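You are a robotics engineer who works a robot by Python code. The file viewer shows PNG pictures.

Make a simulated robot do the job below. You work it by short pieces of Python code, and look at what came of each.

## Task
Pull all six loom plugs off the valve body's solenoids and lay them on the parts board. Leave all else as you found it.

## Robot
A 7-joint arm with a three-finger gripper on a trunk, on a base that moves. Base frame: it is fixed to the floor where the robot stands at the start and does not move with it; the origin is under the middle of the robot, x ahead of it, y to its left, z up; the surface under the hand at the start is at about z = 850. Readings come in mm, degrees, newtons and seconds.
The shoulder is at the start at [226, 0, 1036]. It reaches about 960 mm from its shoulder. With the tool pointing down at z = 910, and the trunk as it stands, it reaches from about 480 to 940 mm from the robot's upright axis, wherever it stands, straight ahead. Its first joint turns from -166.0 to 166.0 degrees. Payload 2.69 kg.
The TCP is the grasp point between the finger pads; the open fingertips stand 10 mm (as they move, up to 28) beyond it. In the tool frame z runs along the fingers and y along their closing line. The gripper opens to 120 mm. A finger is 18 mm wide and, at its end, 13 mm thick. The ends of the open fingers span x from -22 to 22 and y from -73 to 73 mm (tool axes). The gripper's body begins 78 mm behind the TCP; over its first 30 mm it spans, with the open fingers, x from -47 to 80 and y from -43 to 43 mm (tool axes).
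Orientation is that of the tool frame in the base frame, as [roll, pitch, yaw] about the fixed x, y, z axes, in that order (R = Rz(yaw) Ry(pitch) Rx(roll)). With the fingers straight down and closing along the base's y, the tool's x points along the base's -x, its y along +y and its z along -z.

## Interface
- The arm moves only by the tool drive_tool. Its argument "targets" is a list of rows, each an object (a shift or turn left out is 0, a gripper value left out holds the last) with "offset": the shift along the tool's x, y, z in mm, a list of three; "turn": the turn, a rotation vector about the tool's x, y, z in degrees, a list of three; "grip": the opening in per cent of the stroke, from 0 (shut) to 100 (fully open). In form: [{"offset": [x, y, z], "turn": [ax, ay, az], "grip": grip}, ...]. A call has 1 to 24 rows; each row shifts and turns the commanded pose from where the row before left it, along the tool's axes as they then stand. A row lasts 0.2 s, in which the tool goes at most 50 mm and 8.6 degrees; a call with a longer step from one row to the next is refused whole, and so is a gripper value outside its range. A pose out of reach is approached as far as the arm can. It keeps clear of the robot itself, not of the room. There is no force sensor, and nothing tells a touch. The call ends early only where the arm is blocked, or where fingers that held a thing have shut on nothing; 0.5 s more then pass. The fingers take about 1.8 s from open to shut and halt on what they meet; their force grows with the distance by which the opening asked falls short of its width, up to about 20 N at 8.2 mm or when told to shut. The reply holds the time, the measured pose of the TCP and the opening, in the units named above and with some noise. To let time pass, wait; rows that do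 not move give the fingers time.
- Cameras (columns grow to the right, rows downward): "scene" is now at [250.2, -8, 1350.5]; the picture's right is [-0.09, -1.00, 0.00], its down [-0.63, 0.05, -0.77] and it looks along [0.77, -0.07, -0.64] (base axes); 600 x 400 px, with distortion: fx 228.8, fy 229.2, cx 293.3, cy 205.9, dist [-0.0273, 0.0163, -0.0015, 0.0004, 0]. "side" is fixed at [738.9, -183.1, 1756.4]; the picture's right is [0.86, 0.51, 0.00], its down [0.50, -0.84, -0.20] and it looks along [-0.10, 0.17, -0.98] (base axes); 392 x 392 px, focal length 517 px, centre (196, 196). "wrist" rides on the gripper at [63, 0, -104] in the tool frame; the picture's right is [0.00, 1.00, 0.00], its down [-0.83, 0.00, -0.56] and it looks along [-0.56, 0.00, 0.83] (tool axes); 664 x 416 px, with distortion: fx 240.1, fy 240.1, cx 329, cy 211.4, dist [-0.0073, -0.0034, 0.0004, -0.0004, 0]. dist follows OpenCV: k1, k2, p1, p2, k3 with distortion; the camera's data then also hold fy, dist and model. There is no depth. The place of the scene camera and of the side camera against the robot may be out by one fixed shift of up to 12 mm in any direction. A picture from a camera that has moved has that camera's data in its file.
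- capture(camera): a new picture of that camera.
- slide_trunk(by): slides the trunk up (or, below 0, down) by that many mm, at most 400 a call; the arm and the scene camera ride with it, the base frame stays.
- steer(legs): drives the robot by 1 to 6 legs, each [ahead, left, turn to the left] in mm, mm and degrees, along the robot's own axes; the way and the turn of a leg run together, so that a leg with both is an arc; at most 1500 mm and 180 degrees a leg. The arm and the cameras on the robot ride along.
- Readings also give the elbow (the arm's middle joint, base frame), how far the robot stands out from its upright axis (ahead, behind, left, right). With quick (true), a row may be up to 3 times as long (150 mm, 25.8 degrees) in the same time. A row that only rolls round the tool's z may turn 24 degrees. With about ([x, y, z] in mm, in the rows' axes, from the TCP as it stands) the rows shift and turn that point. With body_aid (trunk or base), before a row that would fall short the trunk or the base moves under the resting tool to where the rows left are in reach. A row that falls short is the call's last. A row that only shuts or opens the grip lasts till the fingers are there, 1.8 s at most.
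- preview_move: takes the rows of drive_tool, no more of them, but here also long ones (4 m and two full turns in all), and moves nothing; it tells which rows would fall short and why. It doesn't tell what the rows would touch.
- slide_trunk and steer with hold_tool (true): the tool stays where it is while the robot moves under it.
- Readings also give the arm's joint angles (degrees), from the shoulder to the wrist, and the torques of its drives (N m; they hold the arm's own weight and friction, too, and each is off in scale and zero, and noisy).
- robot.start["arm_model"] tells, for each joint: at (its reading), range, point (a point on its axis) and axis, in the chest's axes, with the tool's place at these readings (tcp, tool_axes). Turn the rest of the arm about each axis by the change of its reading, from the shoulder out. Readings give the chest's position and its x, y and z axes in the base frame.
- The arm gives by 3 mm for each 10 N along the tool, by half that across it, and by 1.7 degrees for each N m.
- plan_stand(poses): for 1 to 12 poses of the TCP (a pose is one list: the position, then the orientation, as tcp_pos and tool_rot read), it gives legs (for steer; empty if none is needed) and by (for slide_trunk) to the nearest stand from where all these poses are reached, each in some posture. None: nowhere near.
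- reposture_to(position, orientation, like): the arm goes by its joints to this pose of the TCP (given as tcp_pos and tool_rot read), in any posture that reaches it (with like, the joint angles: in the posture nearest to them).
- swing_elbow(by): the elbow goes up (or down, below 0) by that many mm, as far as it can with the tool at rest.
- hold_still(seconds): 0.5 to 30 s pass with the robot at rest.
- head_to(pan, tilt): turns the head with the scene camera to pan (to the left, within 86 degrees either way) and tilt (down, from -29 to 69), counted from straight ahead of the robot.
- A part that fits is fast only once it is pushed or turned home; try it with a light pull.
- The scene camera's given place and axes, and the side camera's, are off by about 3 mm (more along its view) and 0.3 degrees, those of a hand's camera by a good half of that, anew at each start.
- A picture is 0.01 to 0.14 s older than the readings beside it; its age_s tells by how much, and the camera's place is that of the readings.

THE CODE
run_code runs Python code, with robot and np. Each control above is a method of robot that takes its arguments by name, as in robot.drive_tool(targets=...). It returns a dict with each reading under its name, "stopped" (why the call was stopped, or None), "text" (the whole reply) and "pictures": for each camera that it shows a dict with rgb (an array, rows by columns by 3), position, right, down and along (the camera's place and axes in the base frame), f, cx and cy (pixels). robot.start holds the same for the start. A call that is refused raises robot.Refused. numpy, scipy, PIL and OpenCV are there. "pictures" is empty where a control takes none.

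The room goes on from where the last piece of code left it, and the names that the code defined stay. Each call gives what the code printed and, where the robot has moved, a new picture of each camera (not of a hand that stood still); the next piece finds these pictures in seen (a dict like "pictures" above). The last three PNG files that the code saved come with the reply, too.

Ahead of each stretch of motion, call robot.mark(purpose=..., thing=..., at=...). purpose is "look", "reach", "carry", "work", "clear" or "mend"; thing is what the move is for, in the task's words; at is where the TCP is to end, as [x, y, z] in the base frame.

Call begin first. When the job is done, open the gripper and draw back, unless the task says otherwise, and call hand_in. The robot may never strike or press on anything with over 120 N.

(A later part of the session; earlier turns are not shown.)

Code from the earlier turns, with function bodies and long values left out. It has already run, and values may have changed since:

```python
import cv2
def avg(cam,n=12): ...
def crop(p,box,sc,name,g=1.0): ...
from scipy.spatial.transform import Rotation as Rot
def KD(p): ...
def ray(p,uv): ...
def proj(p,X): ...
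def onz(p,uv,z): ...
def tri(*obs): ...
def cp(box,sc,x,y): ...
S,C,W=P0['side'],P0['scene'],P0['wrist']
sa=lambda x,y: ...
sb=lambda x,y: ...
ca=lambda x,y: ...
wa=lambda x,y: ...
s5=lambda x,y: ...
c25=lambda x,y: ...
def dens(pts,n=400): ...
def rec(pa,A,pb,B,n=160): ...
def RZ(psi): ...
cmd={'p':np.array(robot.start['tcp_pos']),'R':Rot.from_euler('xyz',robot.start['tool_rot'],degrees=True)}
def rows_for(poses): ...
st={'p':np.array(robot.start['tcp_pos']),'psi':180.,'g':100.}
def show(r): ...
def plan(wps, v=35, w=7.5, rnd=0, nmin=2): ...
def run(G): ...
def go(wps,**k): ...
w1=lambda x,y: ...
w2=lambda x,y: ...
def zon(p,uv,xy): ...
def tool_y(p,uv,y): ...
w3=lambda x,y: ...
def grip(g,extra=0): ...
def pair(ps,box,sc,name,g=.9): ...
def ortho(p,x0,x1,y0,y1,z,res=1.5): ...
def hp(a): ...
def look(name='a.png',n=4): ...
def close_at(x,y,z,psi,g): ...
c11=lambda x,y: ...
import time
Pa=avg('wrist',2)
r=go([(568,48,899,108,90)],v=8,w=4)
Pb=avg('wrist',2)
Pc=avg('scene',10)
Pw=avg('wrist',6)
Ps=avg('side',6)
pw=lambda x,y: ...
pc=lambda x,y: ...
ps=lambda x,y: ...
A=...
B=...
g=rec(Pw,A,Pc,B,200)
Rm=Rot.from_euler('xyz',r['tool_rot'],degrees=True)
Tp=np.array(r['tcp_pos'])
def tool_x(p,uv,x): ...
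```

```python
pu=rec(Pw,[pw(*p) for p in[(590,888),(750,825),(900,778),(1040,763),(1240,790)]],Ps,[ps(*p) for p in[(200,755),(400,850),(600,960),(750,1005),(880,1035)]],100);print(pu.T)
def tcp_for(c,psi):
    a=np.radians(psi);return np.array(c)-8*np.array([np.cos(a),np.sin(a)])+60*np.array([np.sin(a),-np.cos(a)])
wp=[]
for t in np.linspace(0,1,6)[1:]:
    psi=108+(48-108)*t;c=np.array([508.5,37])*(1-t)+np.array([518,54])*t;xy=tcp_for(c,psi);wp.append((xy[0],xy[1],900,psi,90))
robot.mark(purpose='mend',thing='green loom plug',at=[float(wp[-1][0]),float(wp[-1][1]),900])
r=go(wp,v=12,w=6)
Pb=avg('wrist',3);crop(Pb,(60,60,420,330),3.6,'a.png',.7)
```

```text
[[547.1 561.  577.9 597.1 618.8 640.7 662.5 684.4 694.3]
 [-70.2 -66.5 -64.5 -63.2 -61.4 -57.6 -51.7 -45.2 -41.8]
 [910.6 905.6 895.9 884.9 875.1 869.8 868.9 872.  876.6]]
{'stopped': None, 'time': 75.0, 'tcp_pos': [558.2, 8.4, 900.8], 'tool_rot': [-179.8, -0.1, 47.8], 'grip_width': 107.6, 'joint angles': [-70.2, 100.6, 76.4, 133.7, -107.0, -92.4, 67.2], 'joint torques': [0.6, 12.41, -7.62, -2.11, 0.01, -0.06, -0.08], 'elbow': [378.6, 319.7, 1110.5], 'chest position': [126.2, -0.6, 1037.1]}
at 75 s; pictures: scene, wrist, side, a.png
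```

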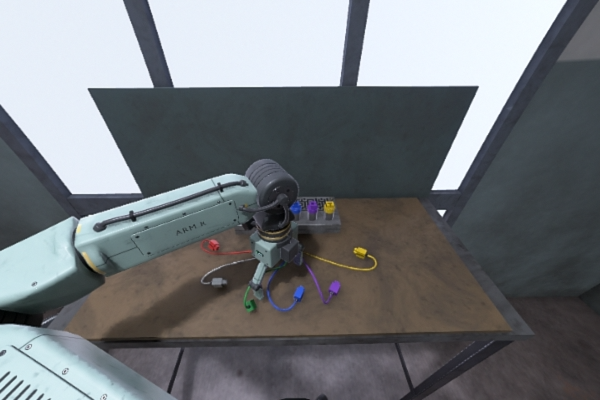

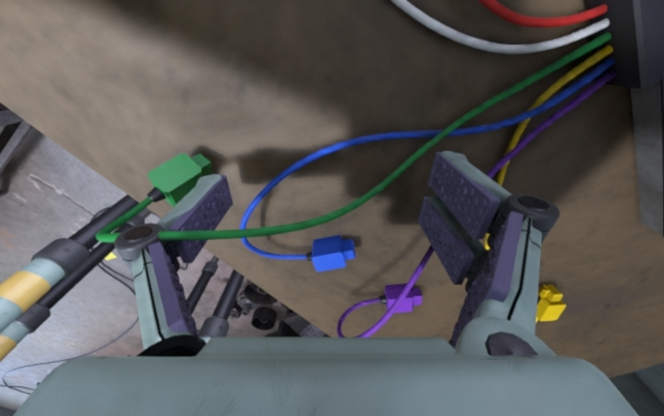

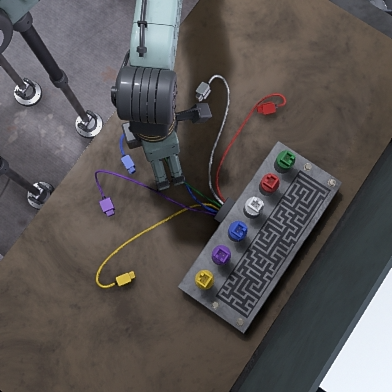

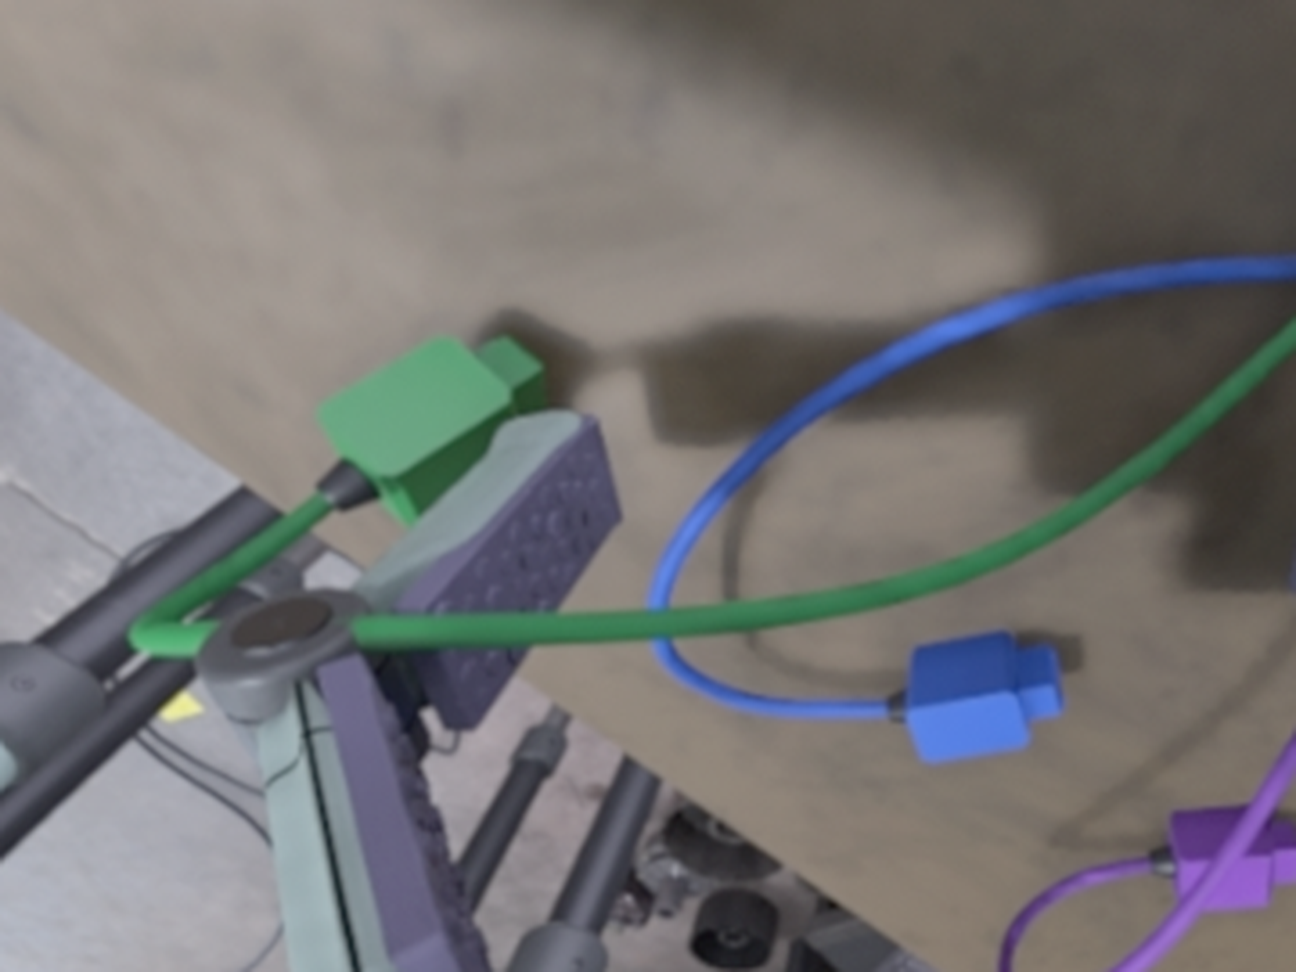

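```python
Pc=avg('scene',10);crop(Pc,(225,245,345,325),10,'b.png',.6)
Pw=avg('wrist',6);crop(Pw,(80,140,260,290),7,'c.png',.55)
Ps=avg('side',6);crop(Ps,(85,85,235,230),7,'a.png',.6)
Rm=Rot.from_euler('xyz',r['tool_rot'],degrees=True);Tp=np.array(r['tcp_pos'])
print('green',tri((Pw,(178,178)),(Pc,(250,306))),'blue',tri((Pw,(331,253)),(Pc,(299,293))))
piv_t=np.array([8,0,-36.]);piv=cmd['p']+cmd['R'].apply(piv_t)
def tilt_pose(a,shift=(0,0,0)):
    R=RZ(48)*Rot.from_euler('y',-a,degrees=True);return piv+np.array(shift)-R.apply(piv_t),R
for a in(30,45,60,70):
    p,R=tilt_pose(a);print(a,p,'cam',p+R.apply([80,0,-100]),'wrist',p+R.apply([0,0,-235]),'thumb tip',p+R.apply([0,-60,11]),'fingers',p+R.apply([22,60,11]),p+R.apply([-22,60,11]))
print(robot.preview_move(targets=rows_for([(*tilt_pose(a),None) for a in range(5,75,5)]))['text'])
```

```text
green (array([495.5,  65.8, 878.5]), [2.0, 2.0]) blue (array([518.8, -42.2, 872.4]), [2.0, 2.0])
30 [545.9  -4.7 908.8] cam [625.7  84.  955.4] wrist [ 624.5   82.6 1112.3] thumb tip [497.6  31.4 899.3] fingers [599.6 -34.7 888.3] [574.1 -63.1 910.3]
45 [541.8  -9.3 916.2] cam [626.9  85.3 930.3] wrist [ 653.   114.2 1082.4] thumb tip [492.   25.1 908.4] fingers [591.6 -43.6 892.9] [570.7 -66.8 924. ]
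60 [539.1 -12.3 924.9] cam [623.8  81.8 905.6] wrist [ 675.2  139.  1042.4] thumb tip [488.1  20.8 919.4] fingers [584.6 -51.3 900.4] [569.9 -67.7 938.5]
70 [538.1 -13.3 931.2] cam [619.3  76.8 890.2] wrist [ 685.9  150.8 1011.6] thumb tip [486.6  19.1 927.4] fingers [580.8 -55.6 906.8] [570.8 -66.7 948.1]
every row is in reach
at 75 s; pictures: scene, wrist, side, b.png, c.png, a.png
```

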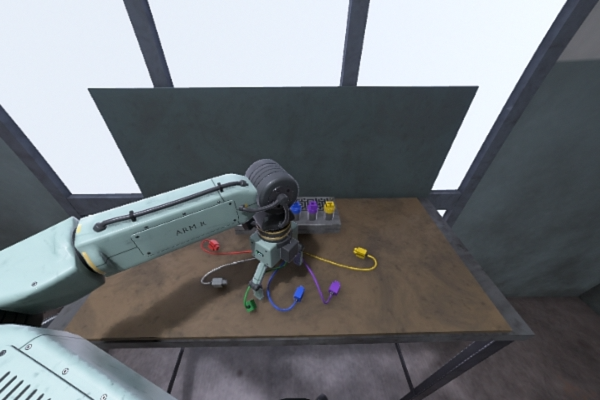

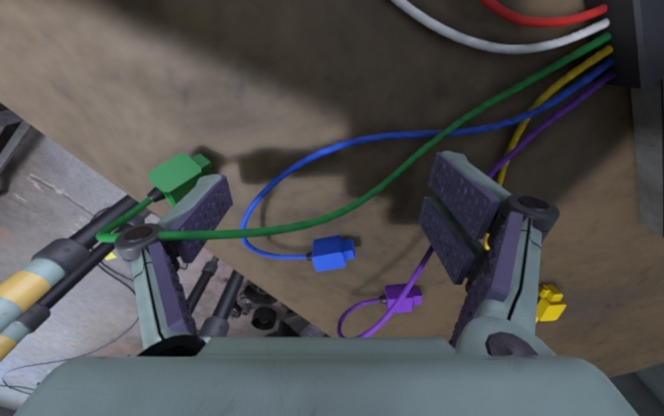

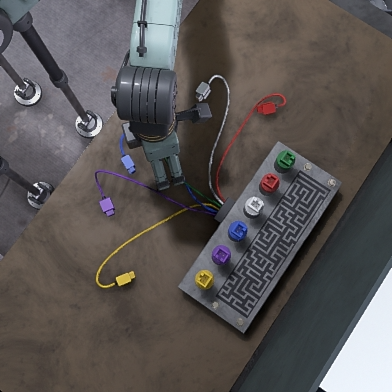

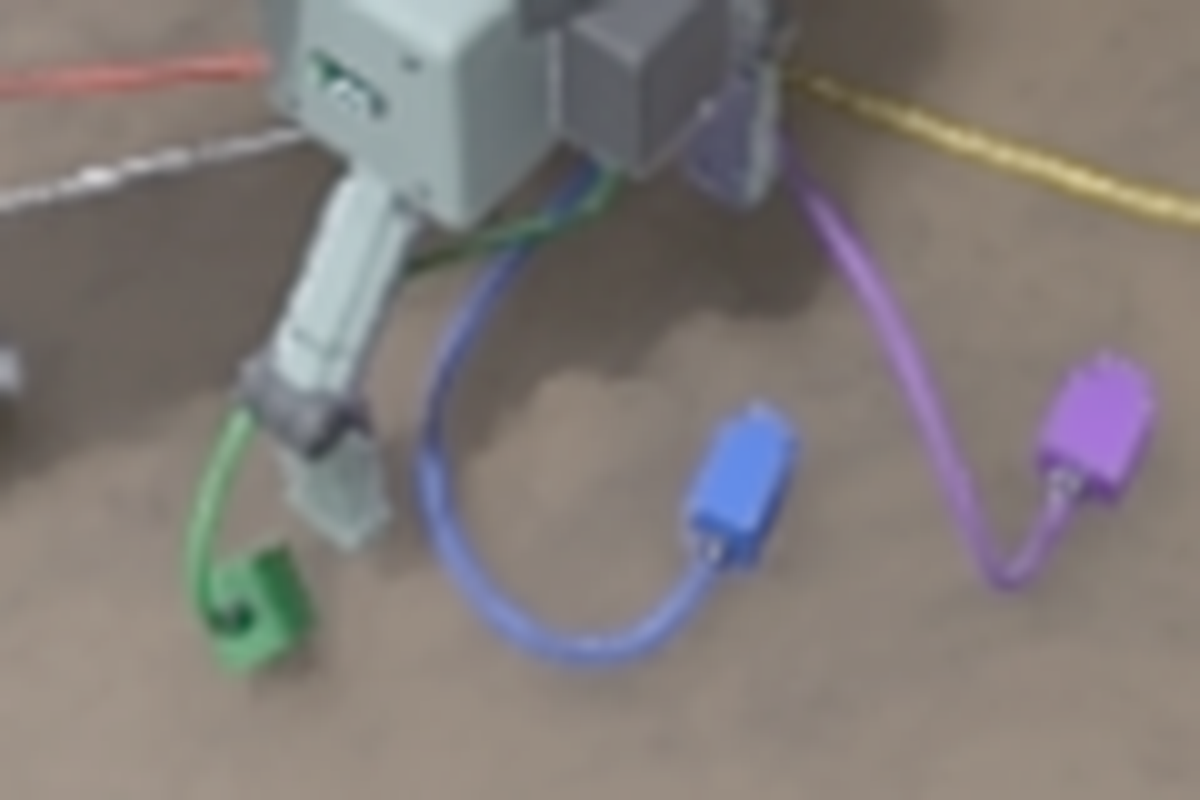

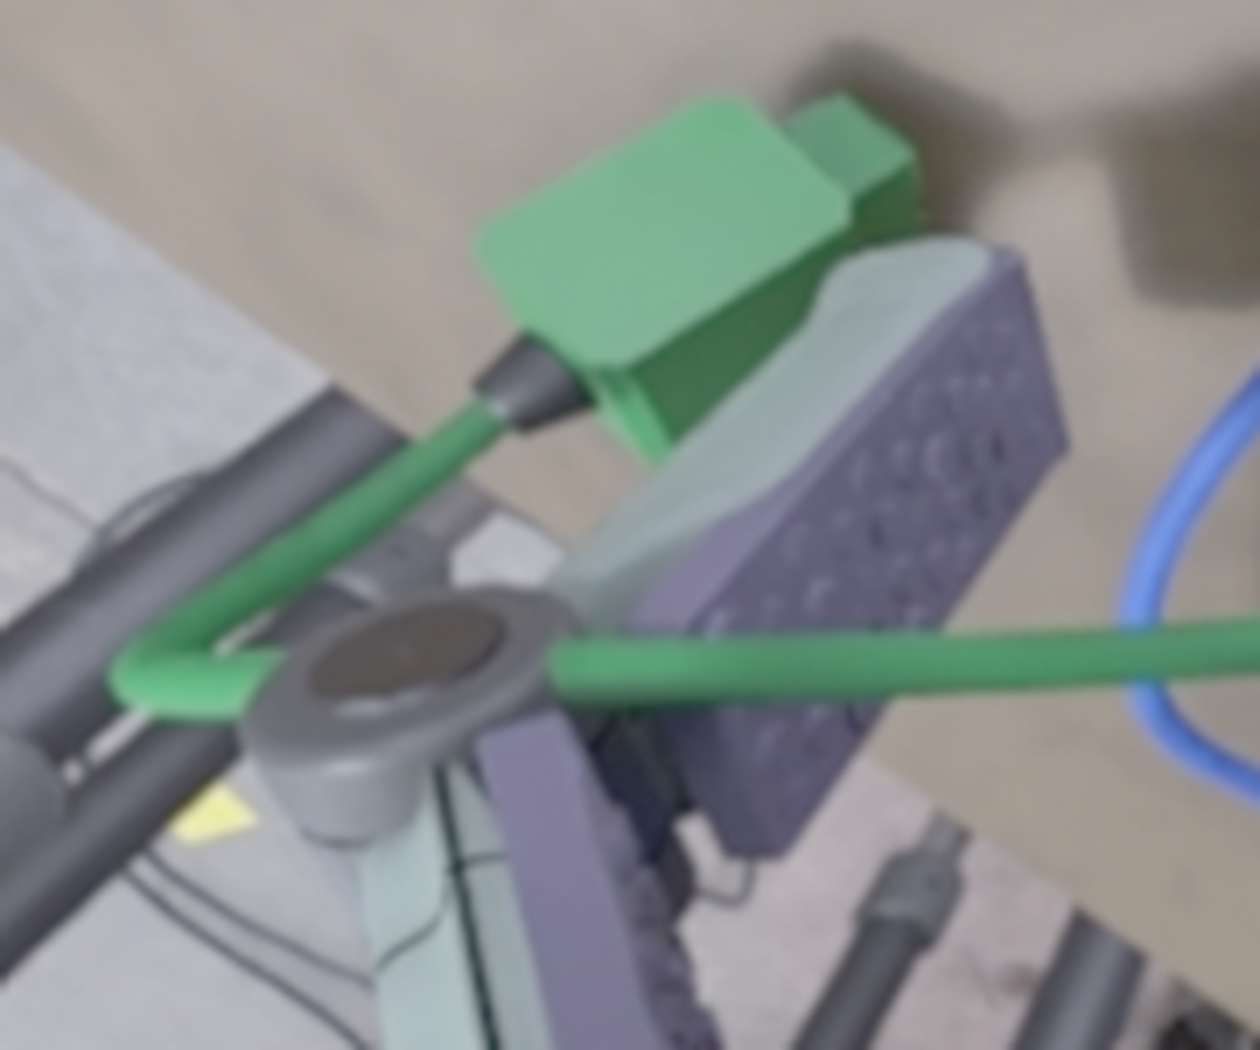

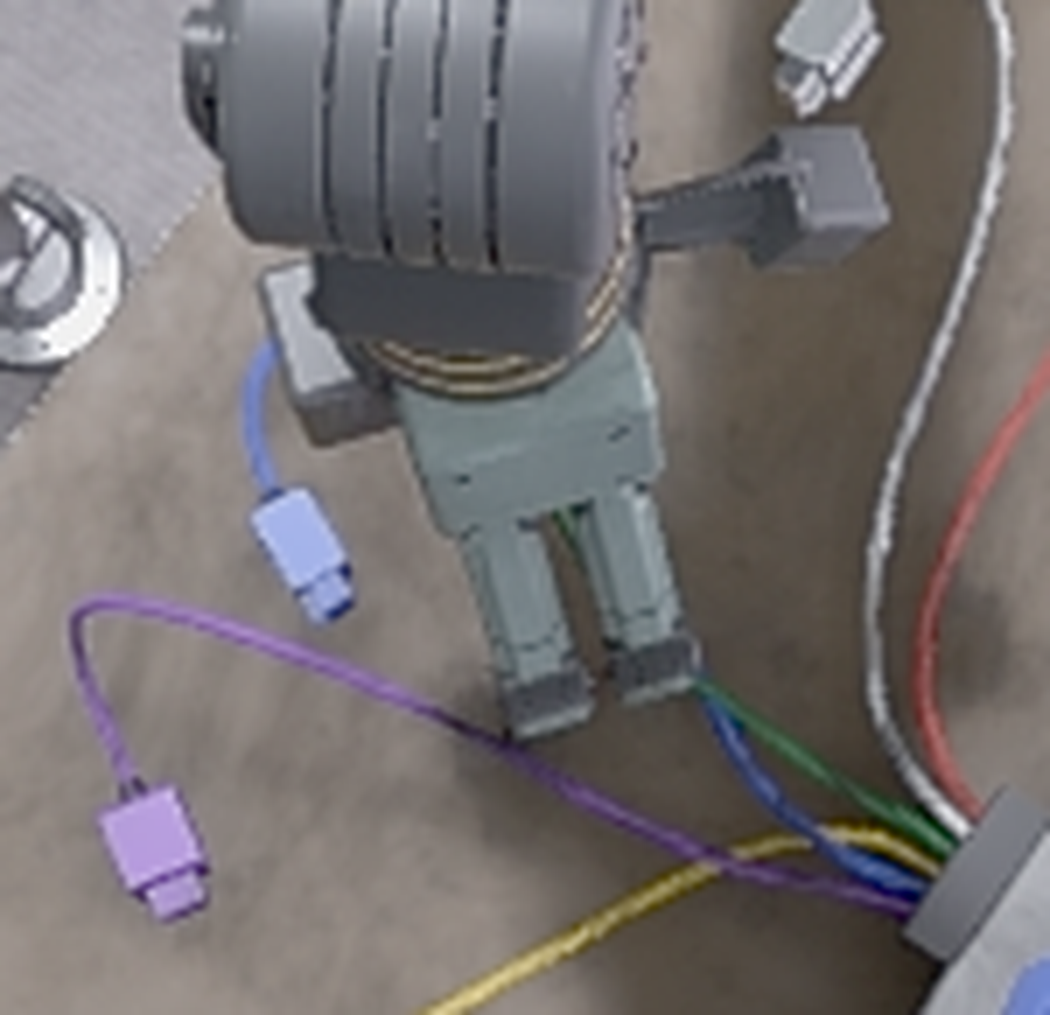

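```python
def run_poses(P):
    r=robot.drive_tool(targets=rows_for(P));cmd.update(p=np.array(P[-1][0],float),R=P[-1][1]);show(r)
    if r['stopped']:print(r['text'])
    return r
def ease(n):
    k=np.arange(n)+.5;wt=np.minimum(1,np.minimum(k,n-k)/1.7);return np.cumsum(wt)/wt.sum()
sh=np.array([8,2,0.])
P=[(*tilt_pose(52*t,sh*t),None) for t in ease(11)]
robot.mark(purpose='mend',thing='green loom plug',at=[float(x) for x in P[-1][0]])
r=run_poses(P)
time.sleep(.5)
Pb=avg('wrist',3);crop(Pb,(0,0,664,416),2,'a.png',.7)
Pc=avg('scene',6);crop(Pc,(195,225,345,335),8,'b.png',.6)
```

```text
{'stopped': None, 'time': 77.5, 'tcp_pos': [549.6, -9.0, 919.1], 'tool_rot': [179.9, 51.9, 47.7], 'grip_width': 107.6, 'joint angles': [-70.2, 81.5, 79.4, 110.6, -138.7, -100.1, 81.6], 'joint torques': [0.37, 16.27, -8.97, 0.91, -1.36, 0.14, -0.05], 'elbow': [380.0, 324.4, 987.5], 'chest position': [126.5, -0.6, 1034.3]}
at 78 s; pictures: scene, wrist, side, a.png, b.png
```

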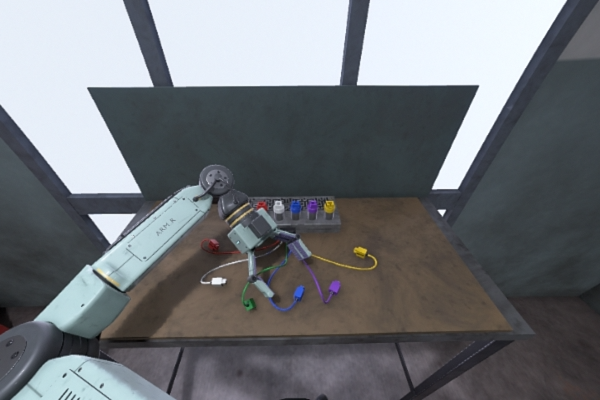

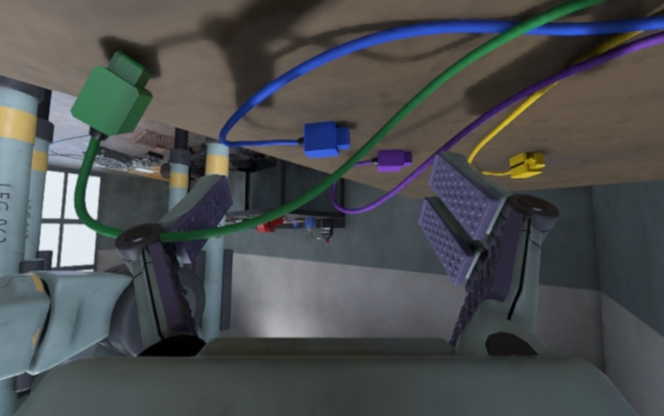

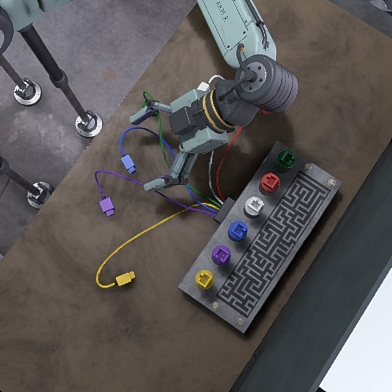

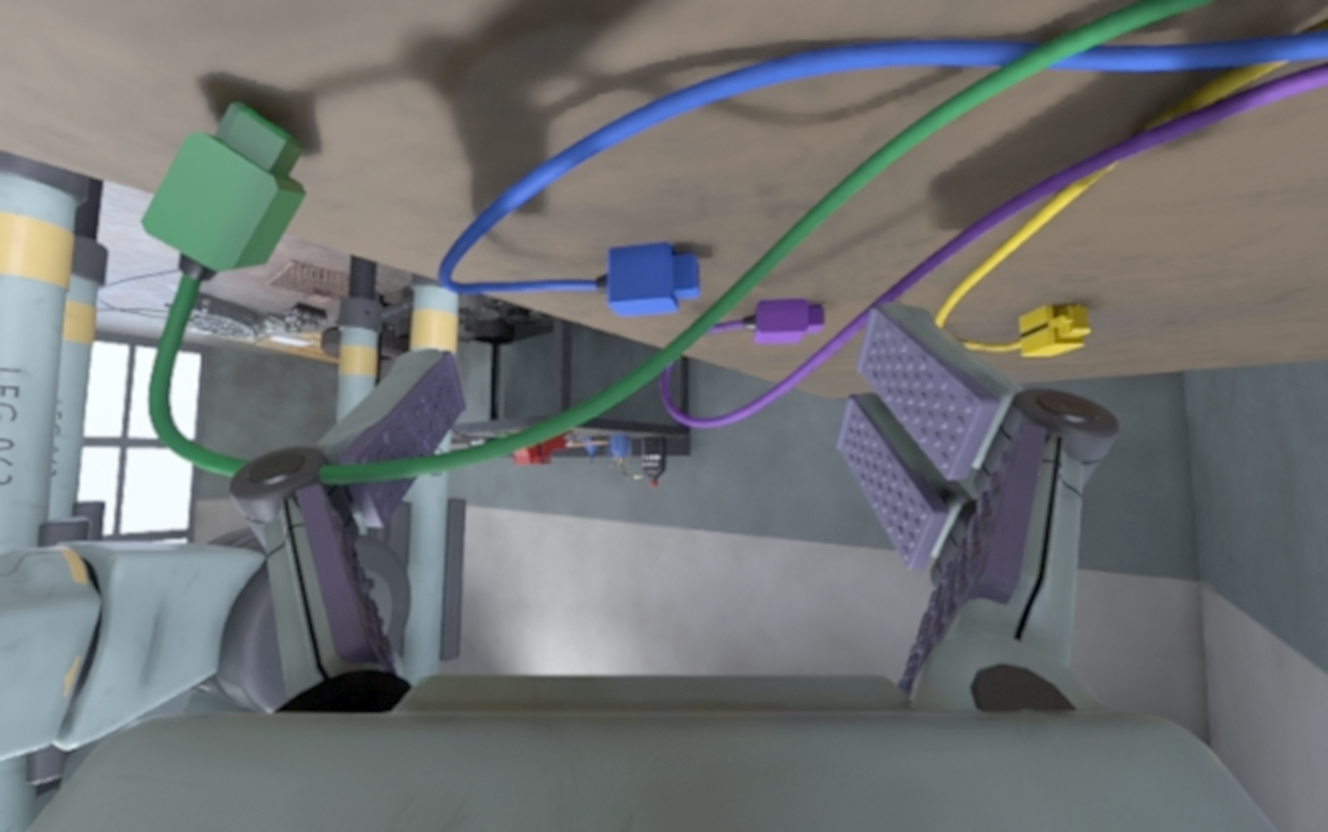

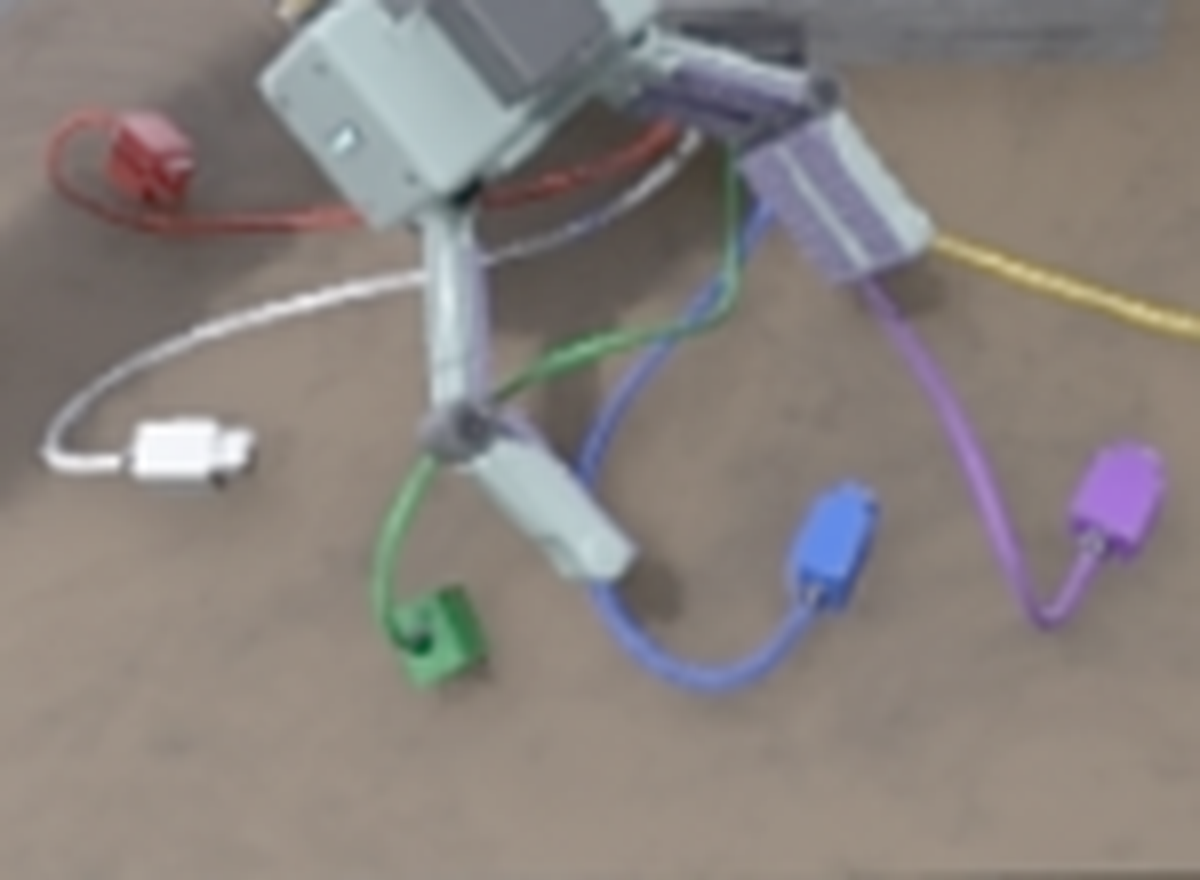

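```python
p0,R0=cmd['p'].copy(),cmd['R'];d=R0.apply([-16,0,0])
P=[(p0+d*t,R0,None) for t in ease(4)]
robot.mark(purpose='mend',thing='green loom plug',at=[float(x) for x in P[-1][0]])
r=run_poses(P)
time.sleep(.8)
Pb=avg('wrist',3);crop(Pb,(0,0,400,330),3.3,'a.png',.7)
```

```text
{'stopped': None, 'time': 78.6, 'tcp_pos': [544.8, -15.5, 931.7], 'tool_rot': [180.0, 51.9, 47.9], 'grip_width': 107.6, 'joint angles': [-70.2, 83.0, 78.6, 112.1, -140.4, -99.0, 80.3], 'joint torques': [0.11, 15.44, -8.92, 0.92, -1.33, 0.23, 0.06], 'elbow': [378.9, 326.1, 999.5], 'chest position': [126.4, -0.6, 1034.3]}
at 79 s; pictures: scene, wrist, side, a.png
```

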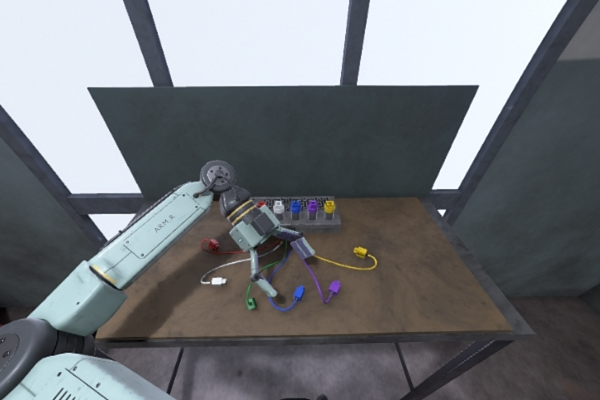

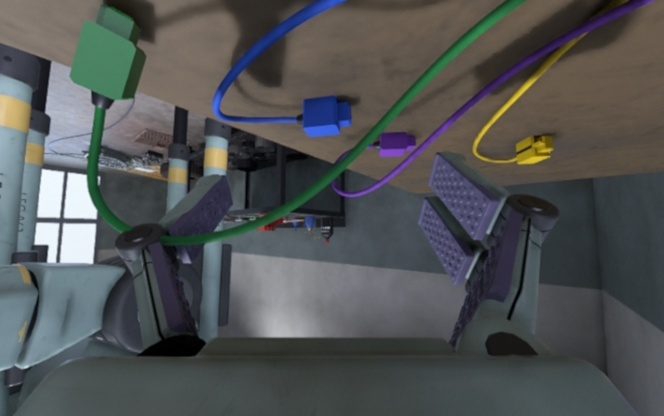

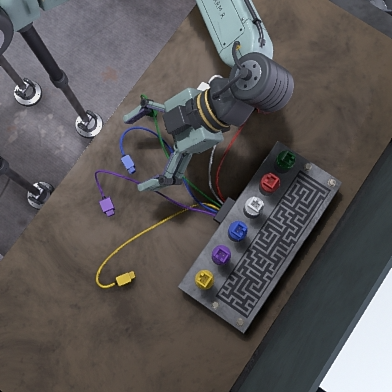

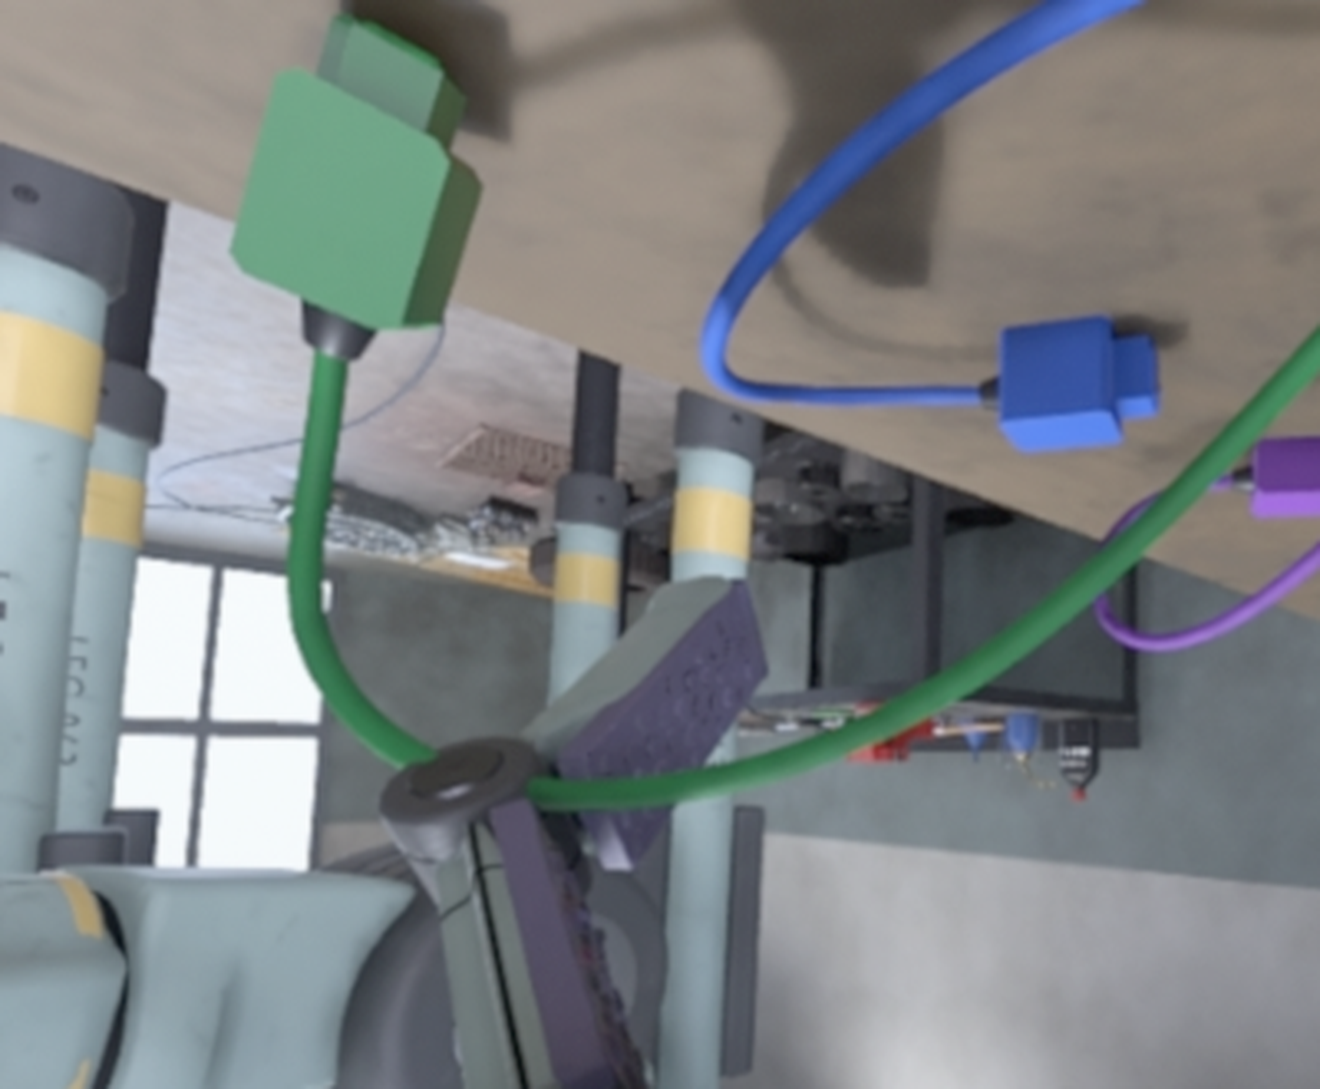

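```python
p0,R0=cmd['p'].copy(),cmd['R'];d=R0.apply([0,-32,-12])+np.array([8,6,3])
P=[(p0+d*t,R0,90-54*t) for t in np.linspace(0,1,9)[1:]]
robot.mark(purpose='mend',thing='green loom plug',at=[float(x) for x in P[-1][0]])
r=run_poses(P)
time.sleep(.8)
Pb=avg('wrist',3);crop(Pb,(0,0,450,330),3,'a.png',.7)
```

```text
{'stopped': None, 'time': 80.6, 'tcp_pos': [534.2, 18.4, 941.7], 'tool_rot': [179.9, 52.1, 48.2], 'grip_width': 43.4, 'joint angles': [-74.5, 83.2, 77.5, 111.7, -141.8, -103.0, 82.0], 'joint torques': [0.06, 16.33, -9.11, 0.08, -1.33, 0.07, -0.03], 'elbow': [355.2, 335.2, 1001.8], 'chest position': [126.4, -0.6, 1034.7]}
at 81 s; pictures: scene, wrist, side, a.png
```

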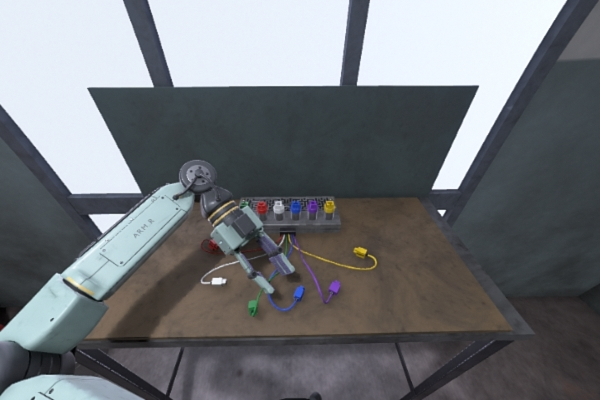

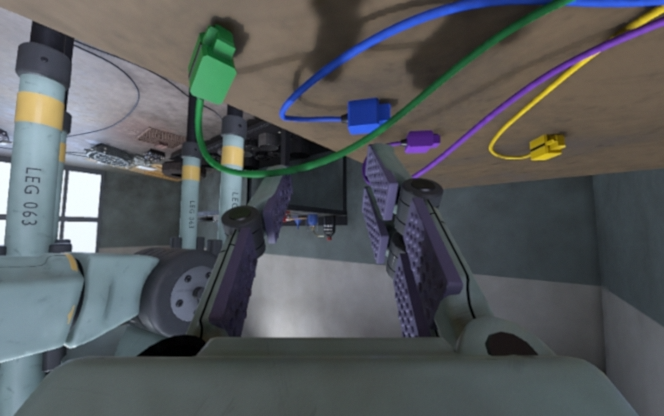

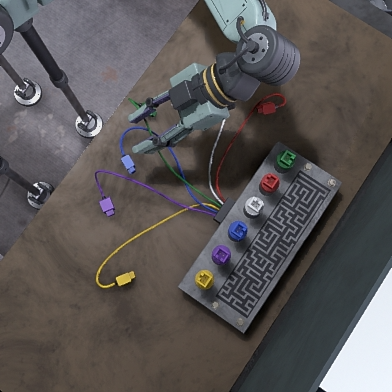

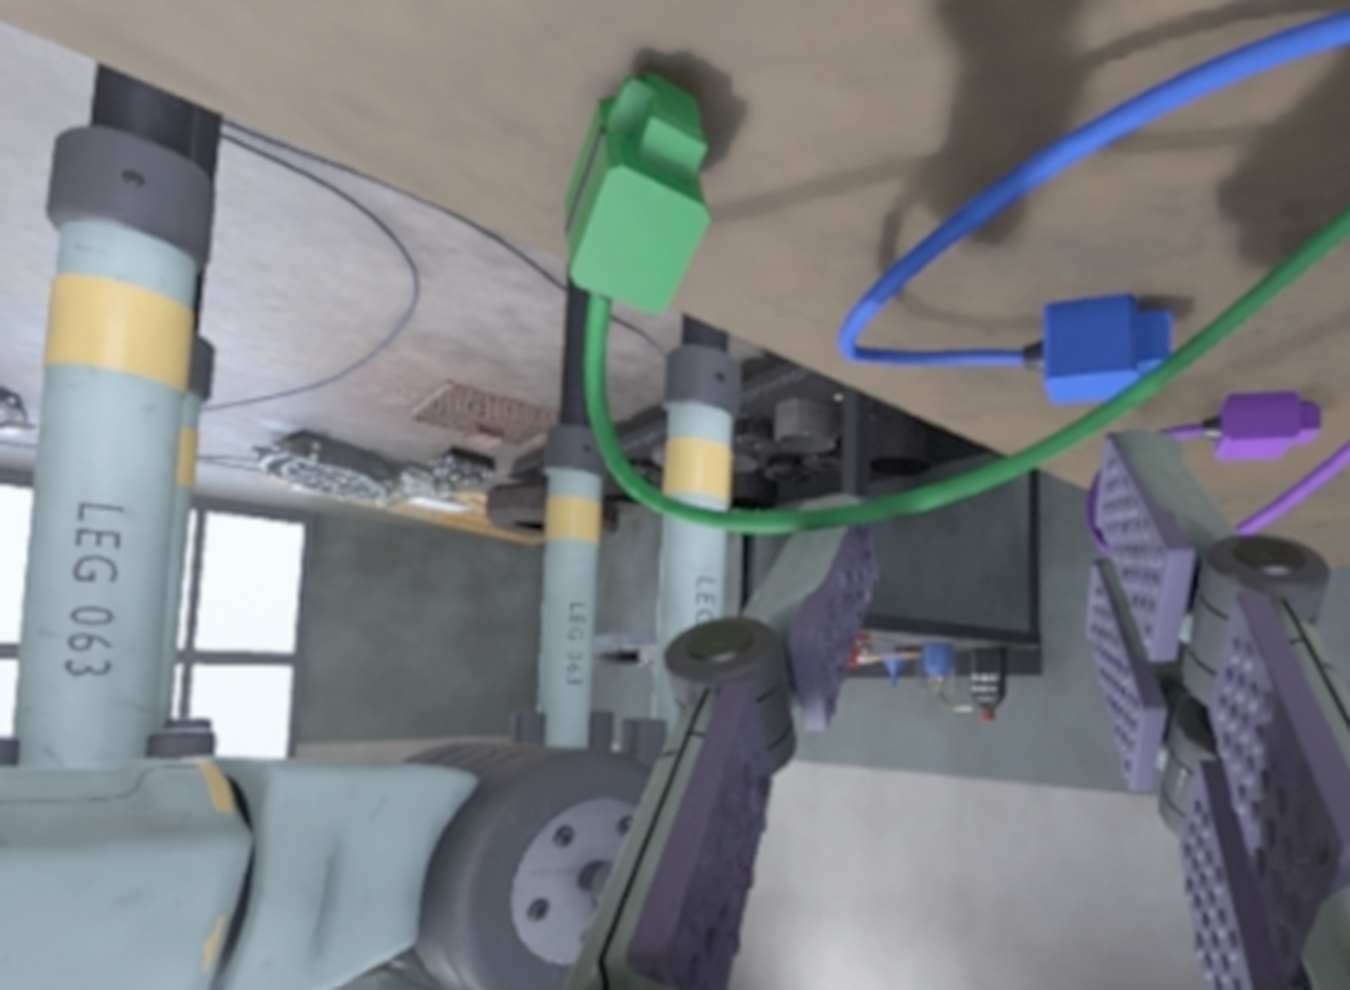

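```python
p0=cmd['p'].copy()
zs=[4,11,21,35,53,73,92,107,116,120];an=[52,52,51,47,40,32,24,16,8,3]
P=[(p0+np.array([z*.15,z*.3,z]),RZ(48)*Rot.from_euler('y',-a,degrees=True),None) for z,a in zip(zs,an)]
P.append((P[-1][0]+[0,0,1],RZ(48),None))
robot.mark(purpose='clear',thing='green loom plug',at=[float(x) for x in P[-1][0]])
r=run_poses(P);st.update(p=cmd['p'].copy(),psi=48.,g=36.)
time.sleep(1.5)
Pw=avg('wrist',4);crop(Pw,(0,0,664,416),2.2,'a.png',.7)
Pc=avg('scene',8);crop(Pc,(185,190,395,350),6.5,'b.png',.6)
```

```text
{'stopped': None, 'time': 83.2, 'tcp_pos': [552.2, 56.4, 1062.7], 'tool_rot': [-180.0, 0.1, 48.2], 'grip_width': 43.4, 'joint angles': [-78.5, 112.7, 57.8, 119.8, -126.7, -103.6, 79.4], 'joint torques': [0.56, 12.17, -7.23, -5.15, 0.05, -0.04, -0.02], 'elbow': [320.6, 314.3, 1192.5], 'chest position': [126.1, -0.6, 1035.4]}
at 83 s; pictures: scene, wrist, side, a.png, b.png
```

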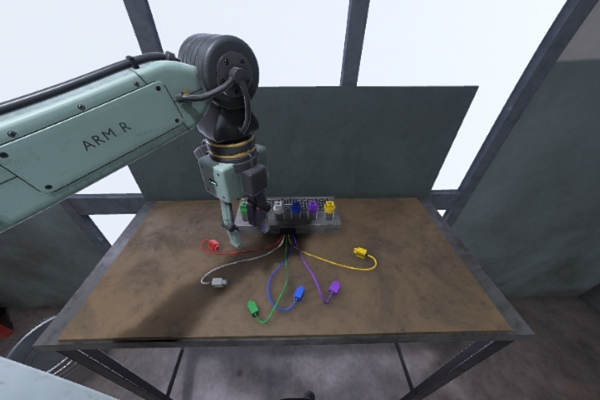

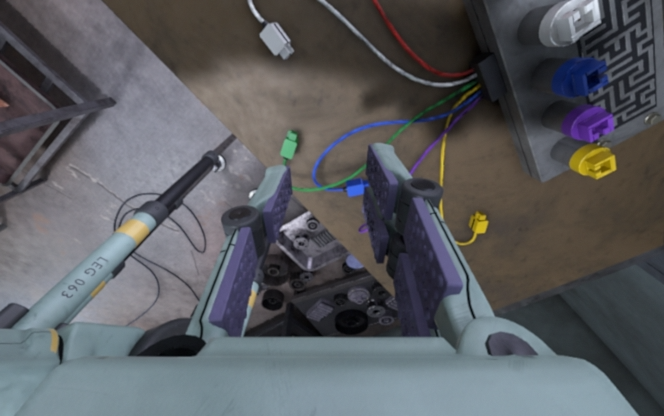

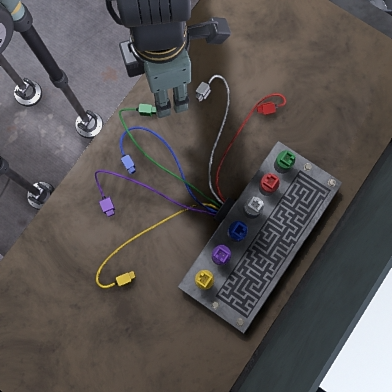

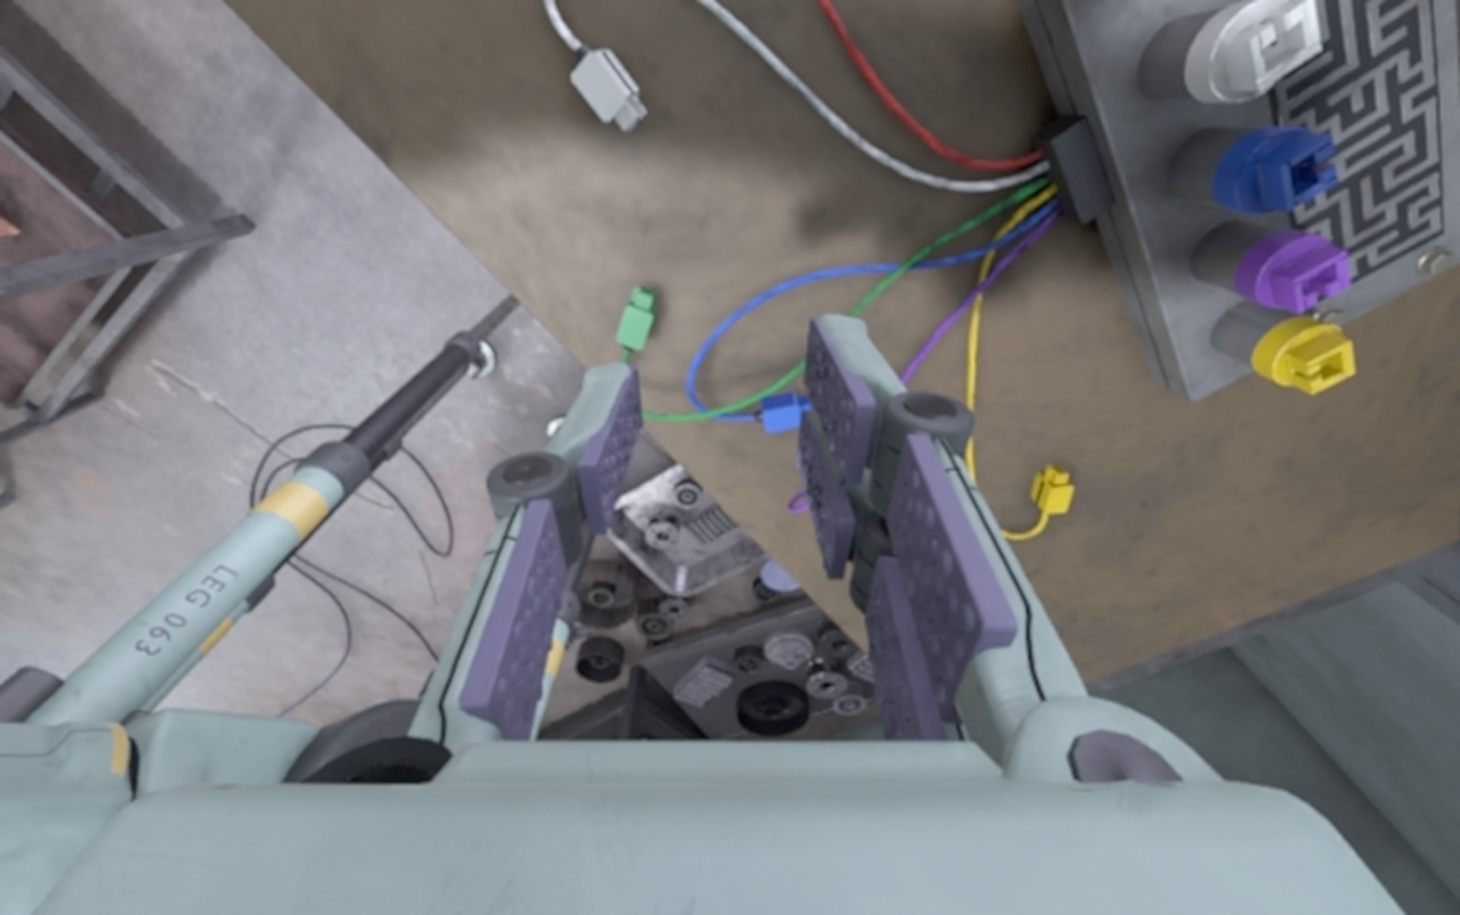

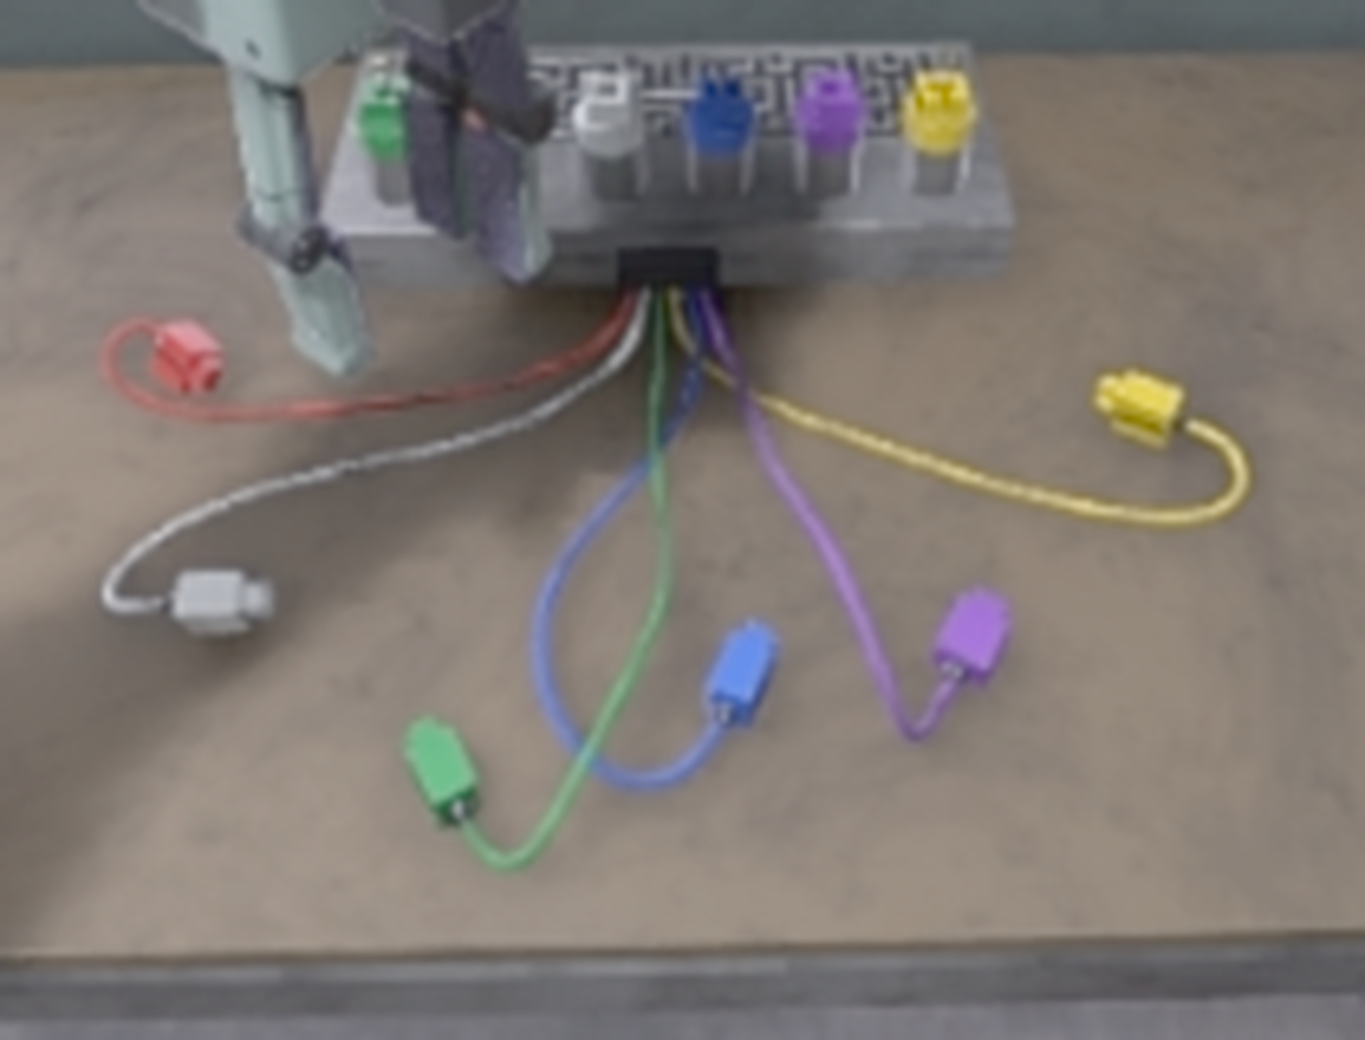

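```python
Sa=avg('side',4)
robot.mark(purpose='clear',thing='loom plugs',at=[535,110,1110])
r=go([(535,110,1110,48,100)],v=14)
robot.hold_still(seconds=3)
Sb=avg('side',4);Cb=avg('scene',4)
pair([S,Sa,Sb],(80,60,350,340),2.3,'a.png',.7)
for n,a,b in[('yellow',(126,278),(360,253)),('purple',(107,206),(334,288)),('blue',(127,163),(299,293)),('green',(146,110),(253,308)),('white',(203,90),(218,282)),('red',(267,108),(213,245))]: print(n,tri((Sb,a),(Cb,b)))
f=lambda p:hp(p['f32'][170:335,215:345].astype(np.float32))
print('body shift px',cv2.phaseCorrelate(f(S),f(Sb)))
```

```text
{'stopped': None, 'time': 84.8, 'tcp_pos': [535.2, 109.5, 1110.0], 'tool_rot': [179.9, 0.2, 48.1], 'grip_width': 119.5, 'joint angles': [-84.3, 111.9, 51.7, 114.0, -128.3, -111.7, 86.7], 'joint torques': [0.3, 13.08, -7.24, -3.85, 0.02, -0.07, -0.07], 'elbow': [287.8, 320.9, 1189.3], 'chest position': [126.1, -0.6, 1035.1]}
yellow (array([ 619.1, -215. ,  872.4]), [1.0, 1.0])
purple (array([ 525.1, -126. ,  871.9]), [0.6, 0.6])
blue (array([515.5, -44. , 879.4]), [0.7, 0.7])
green (array([491.2,  57. , 876.1]), [0.5, 0.5])
white (array([559.8, 141.6, 877.3]), [0.1, 0.1])
red (array([675.9, 172.9, 875.9]), [1.4, 1.4])
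body shift px ((0.4939000702120495, 0.13310491270934222), 0.5777120930863997)
at 88 s; pictures: scene, wrist, side, a.png
```

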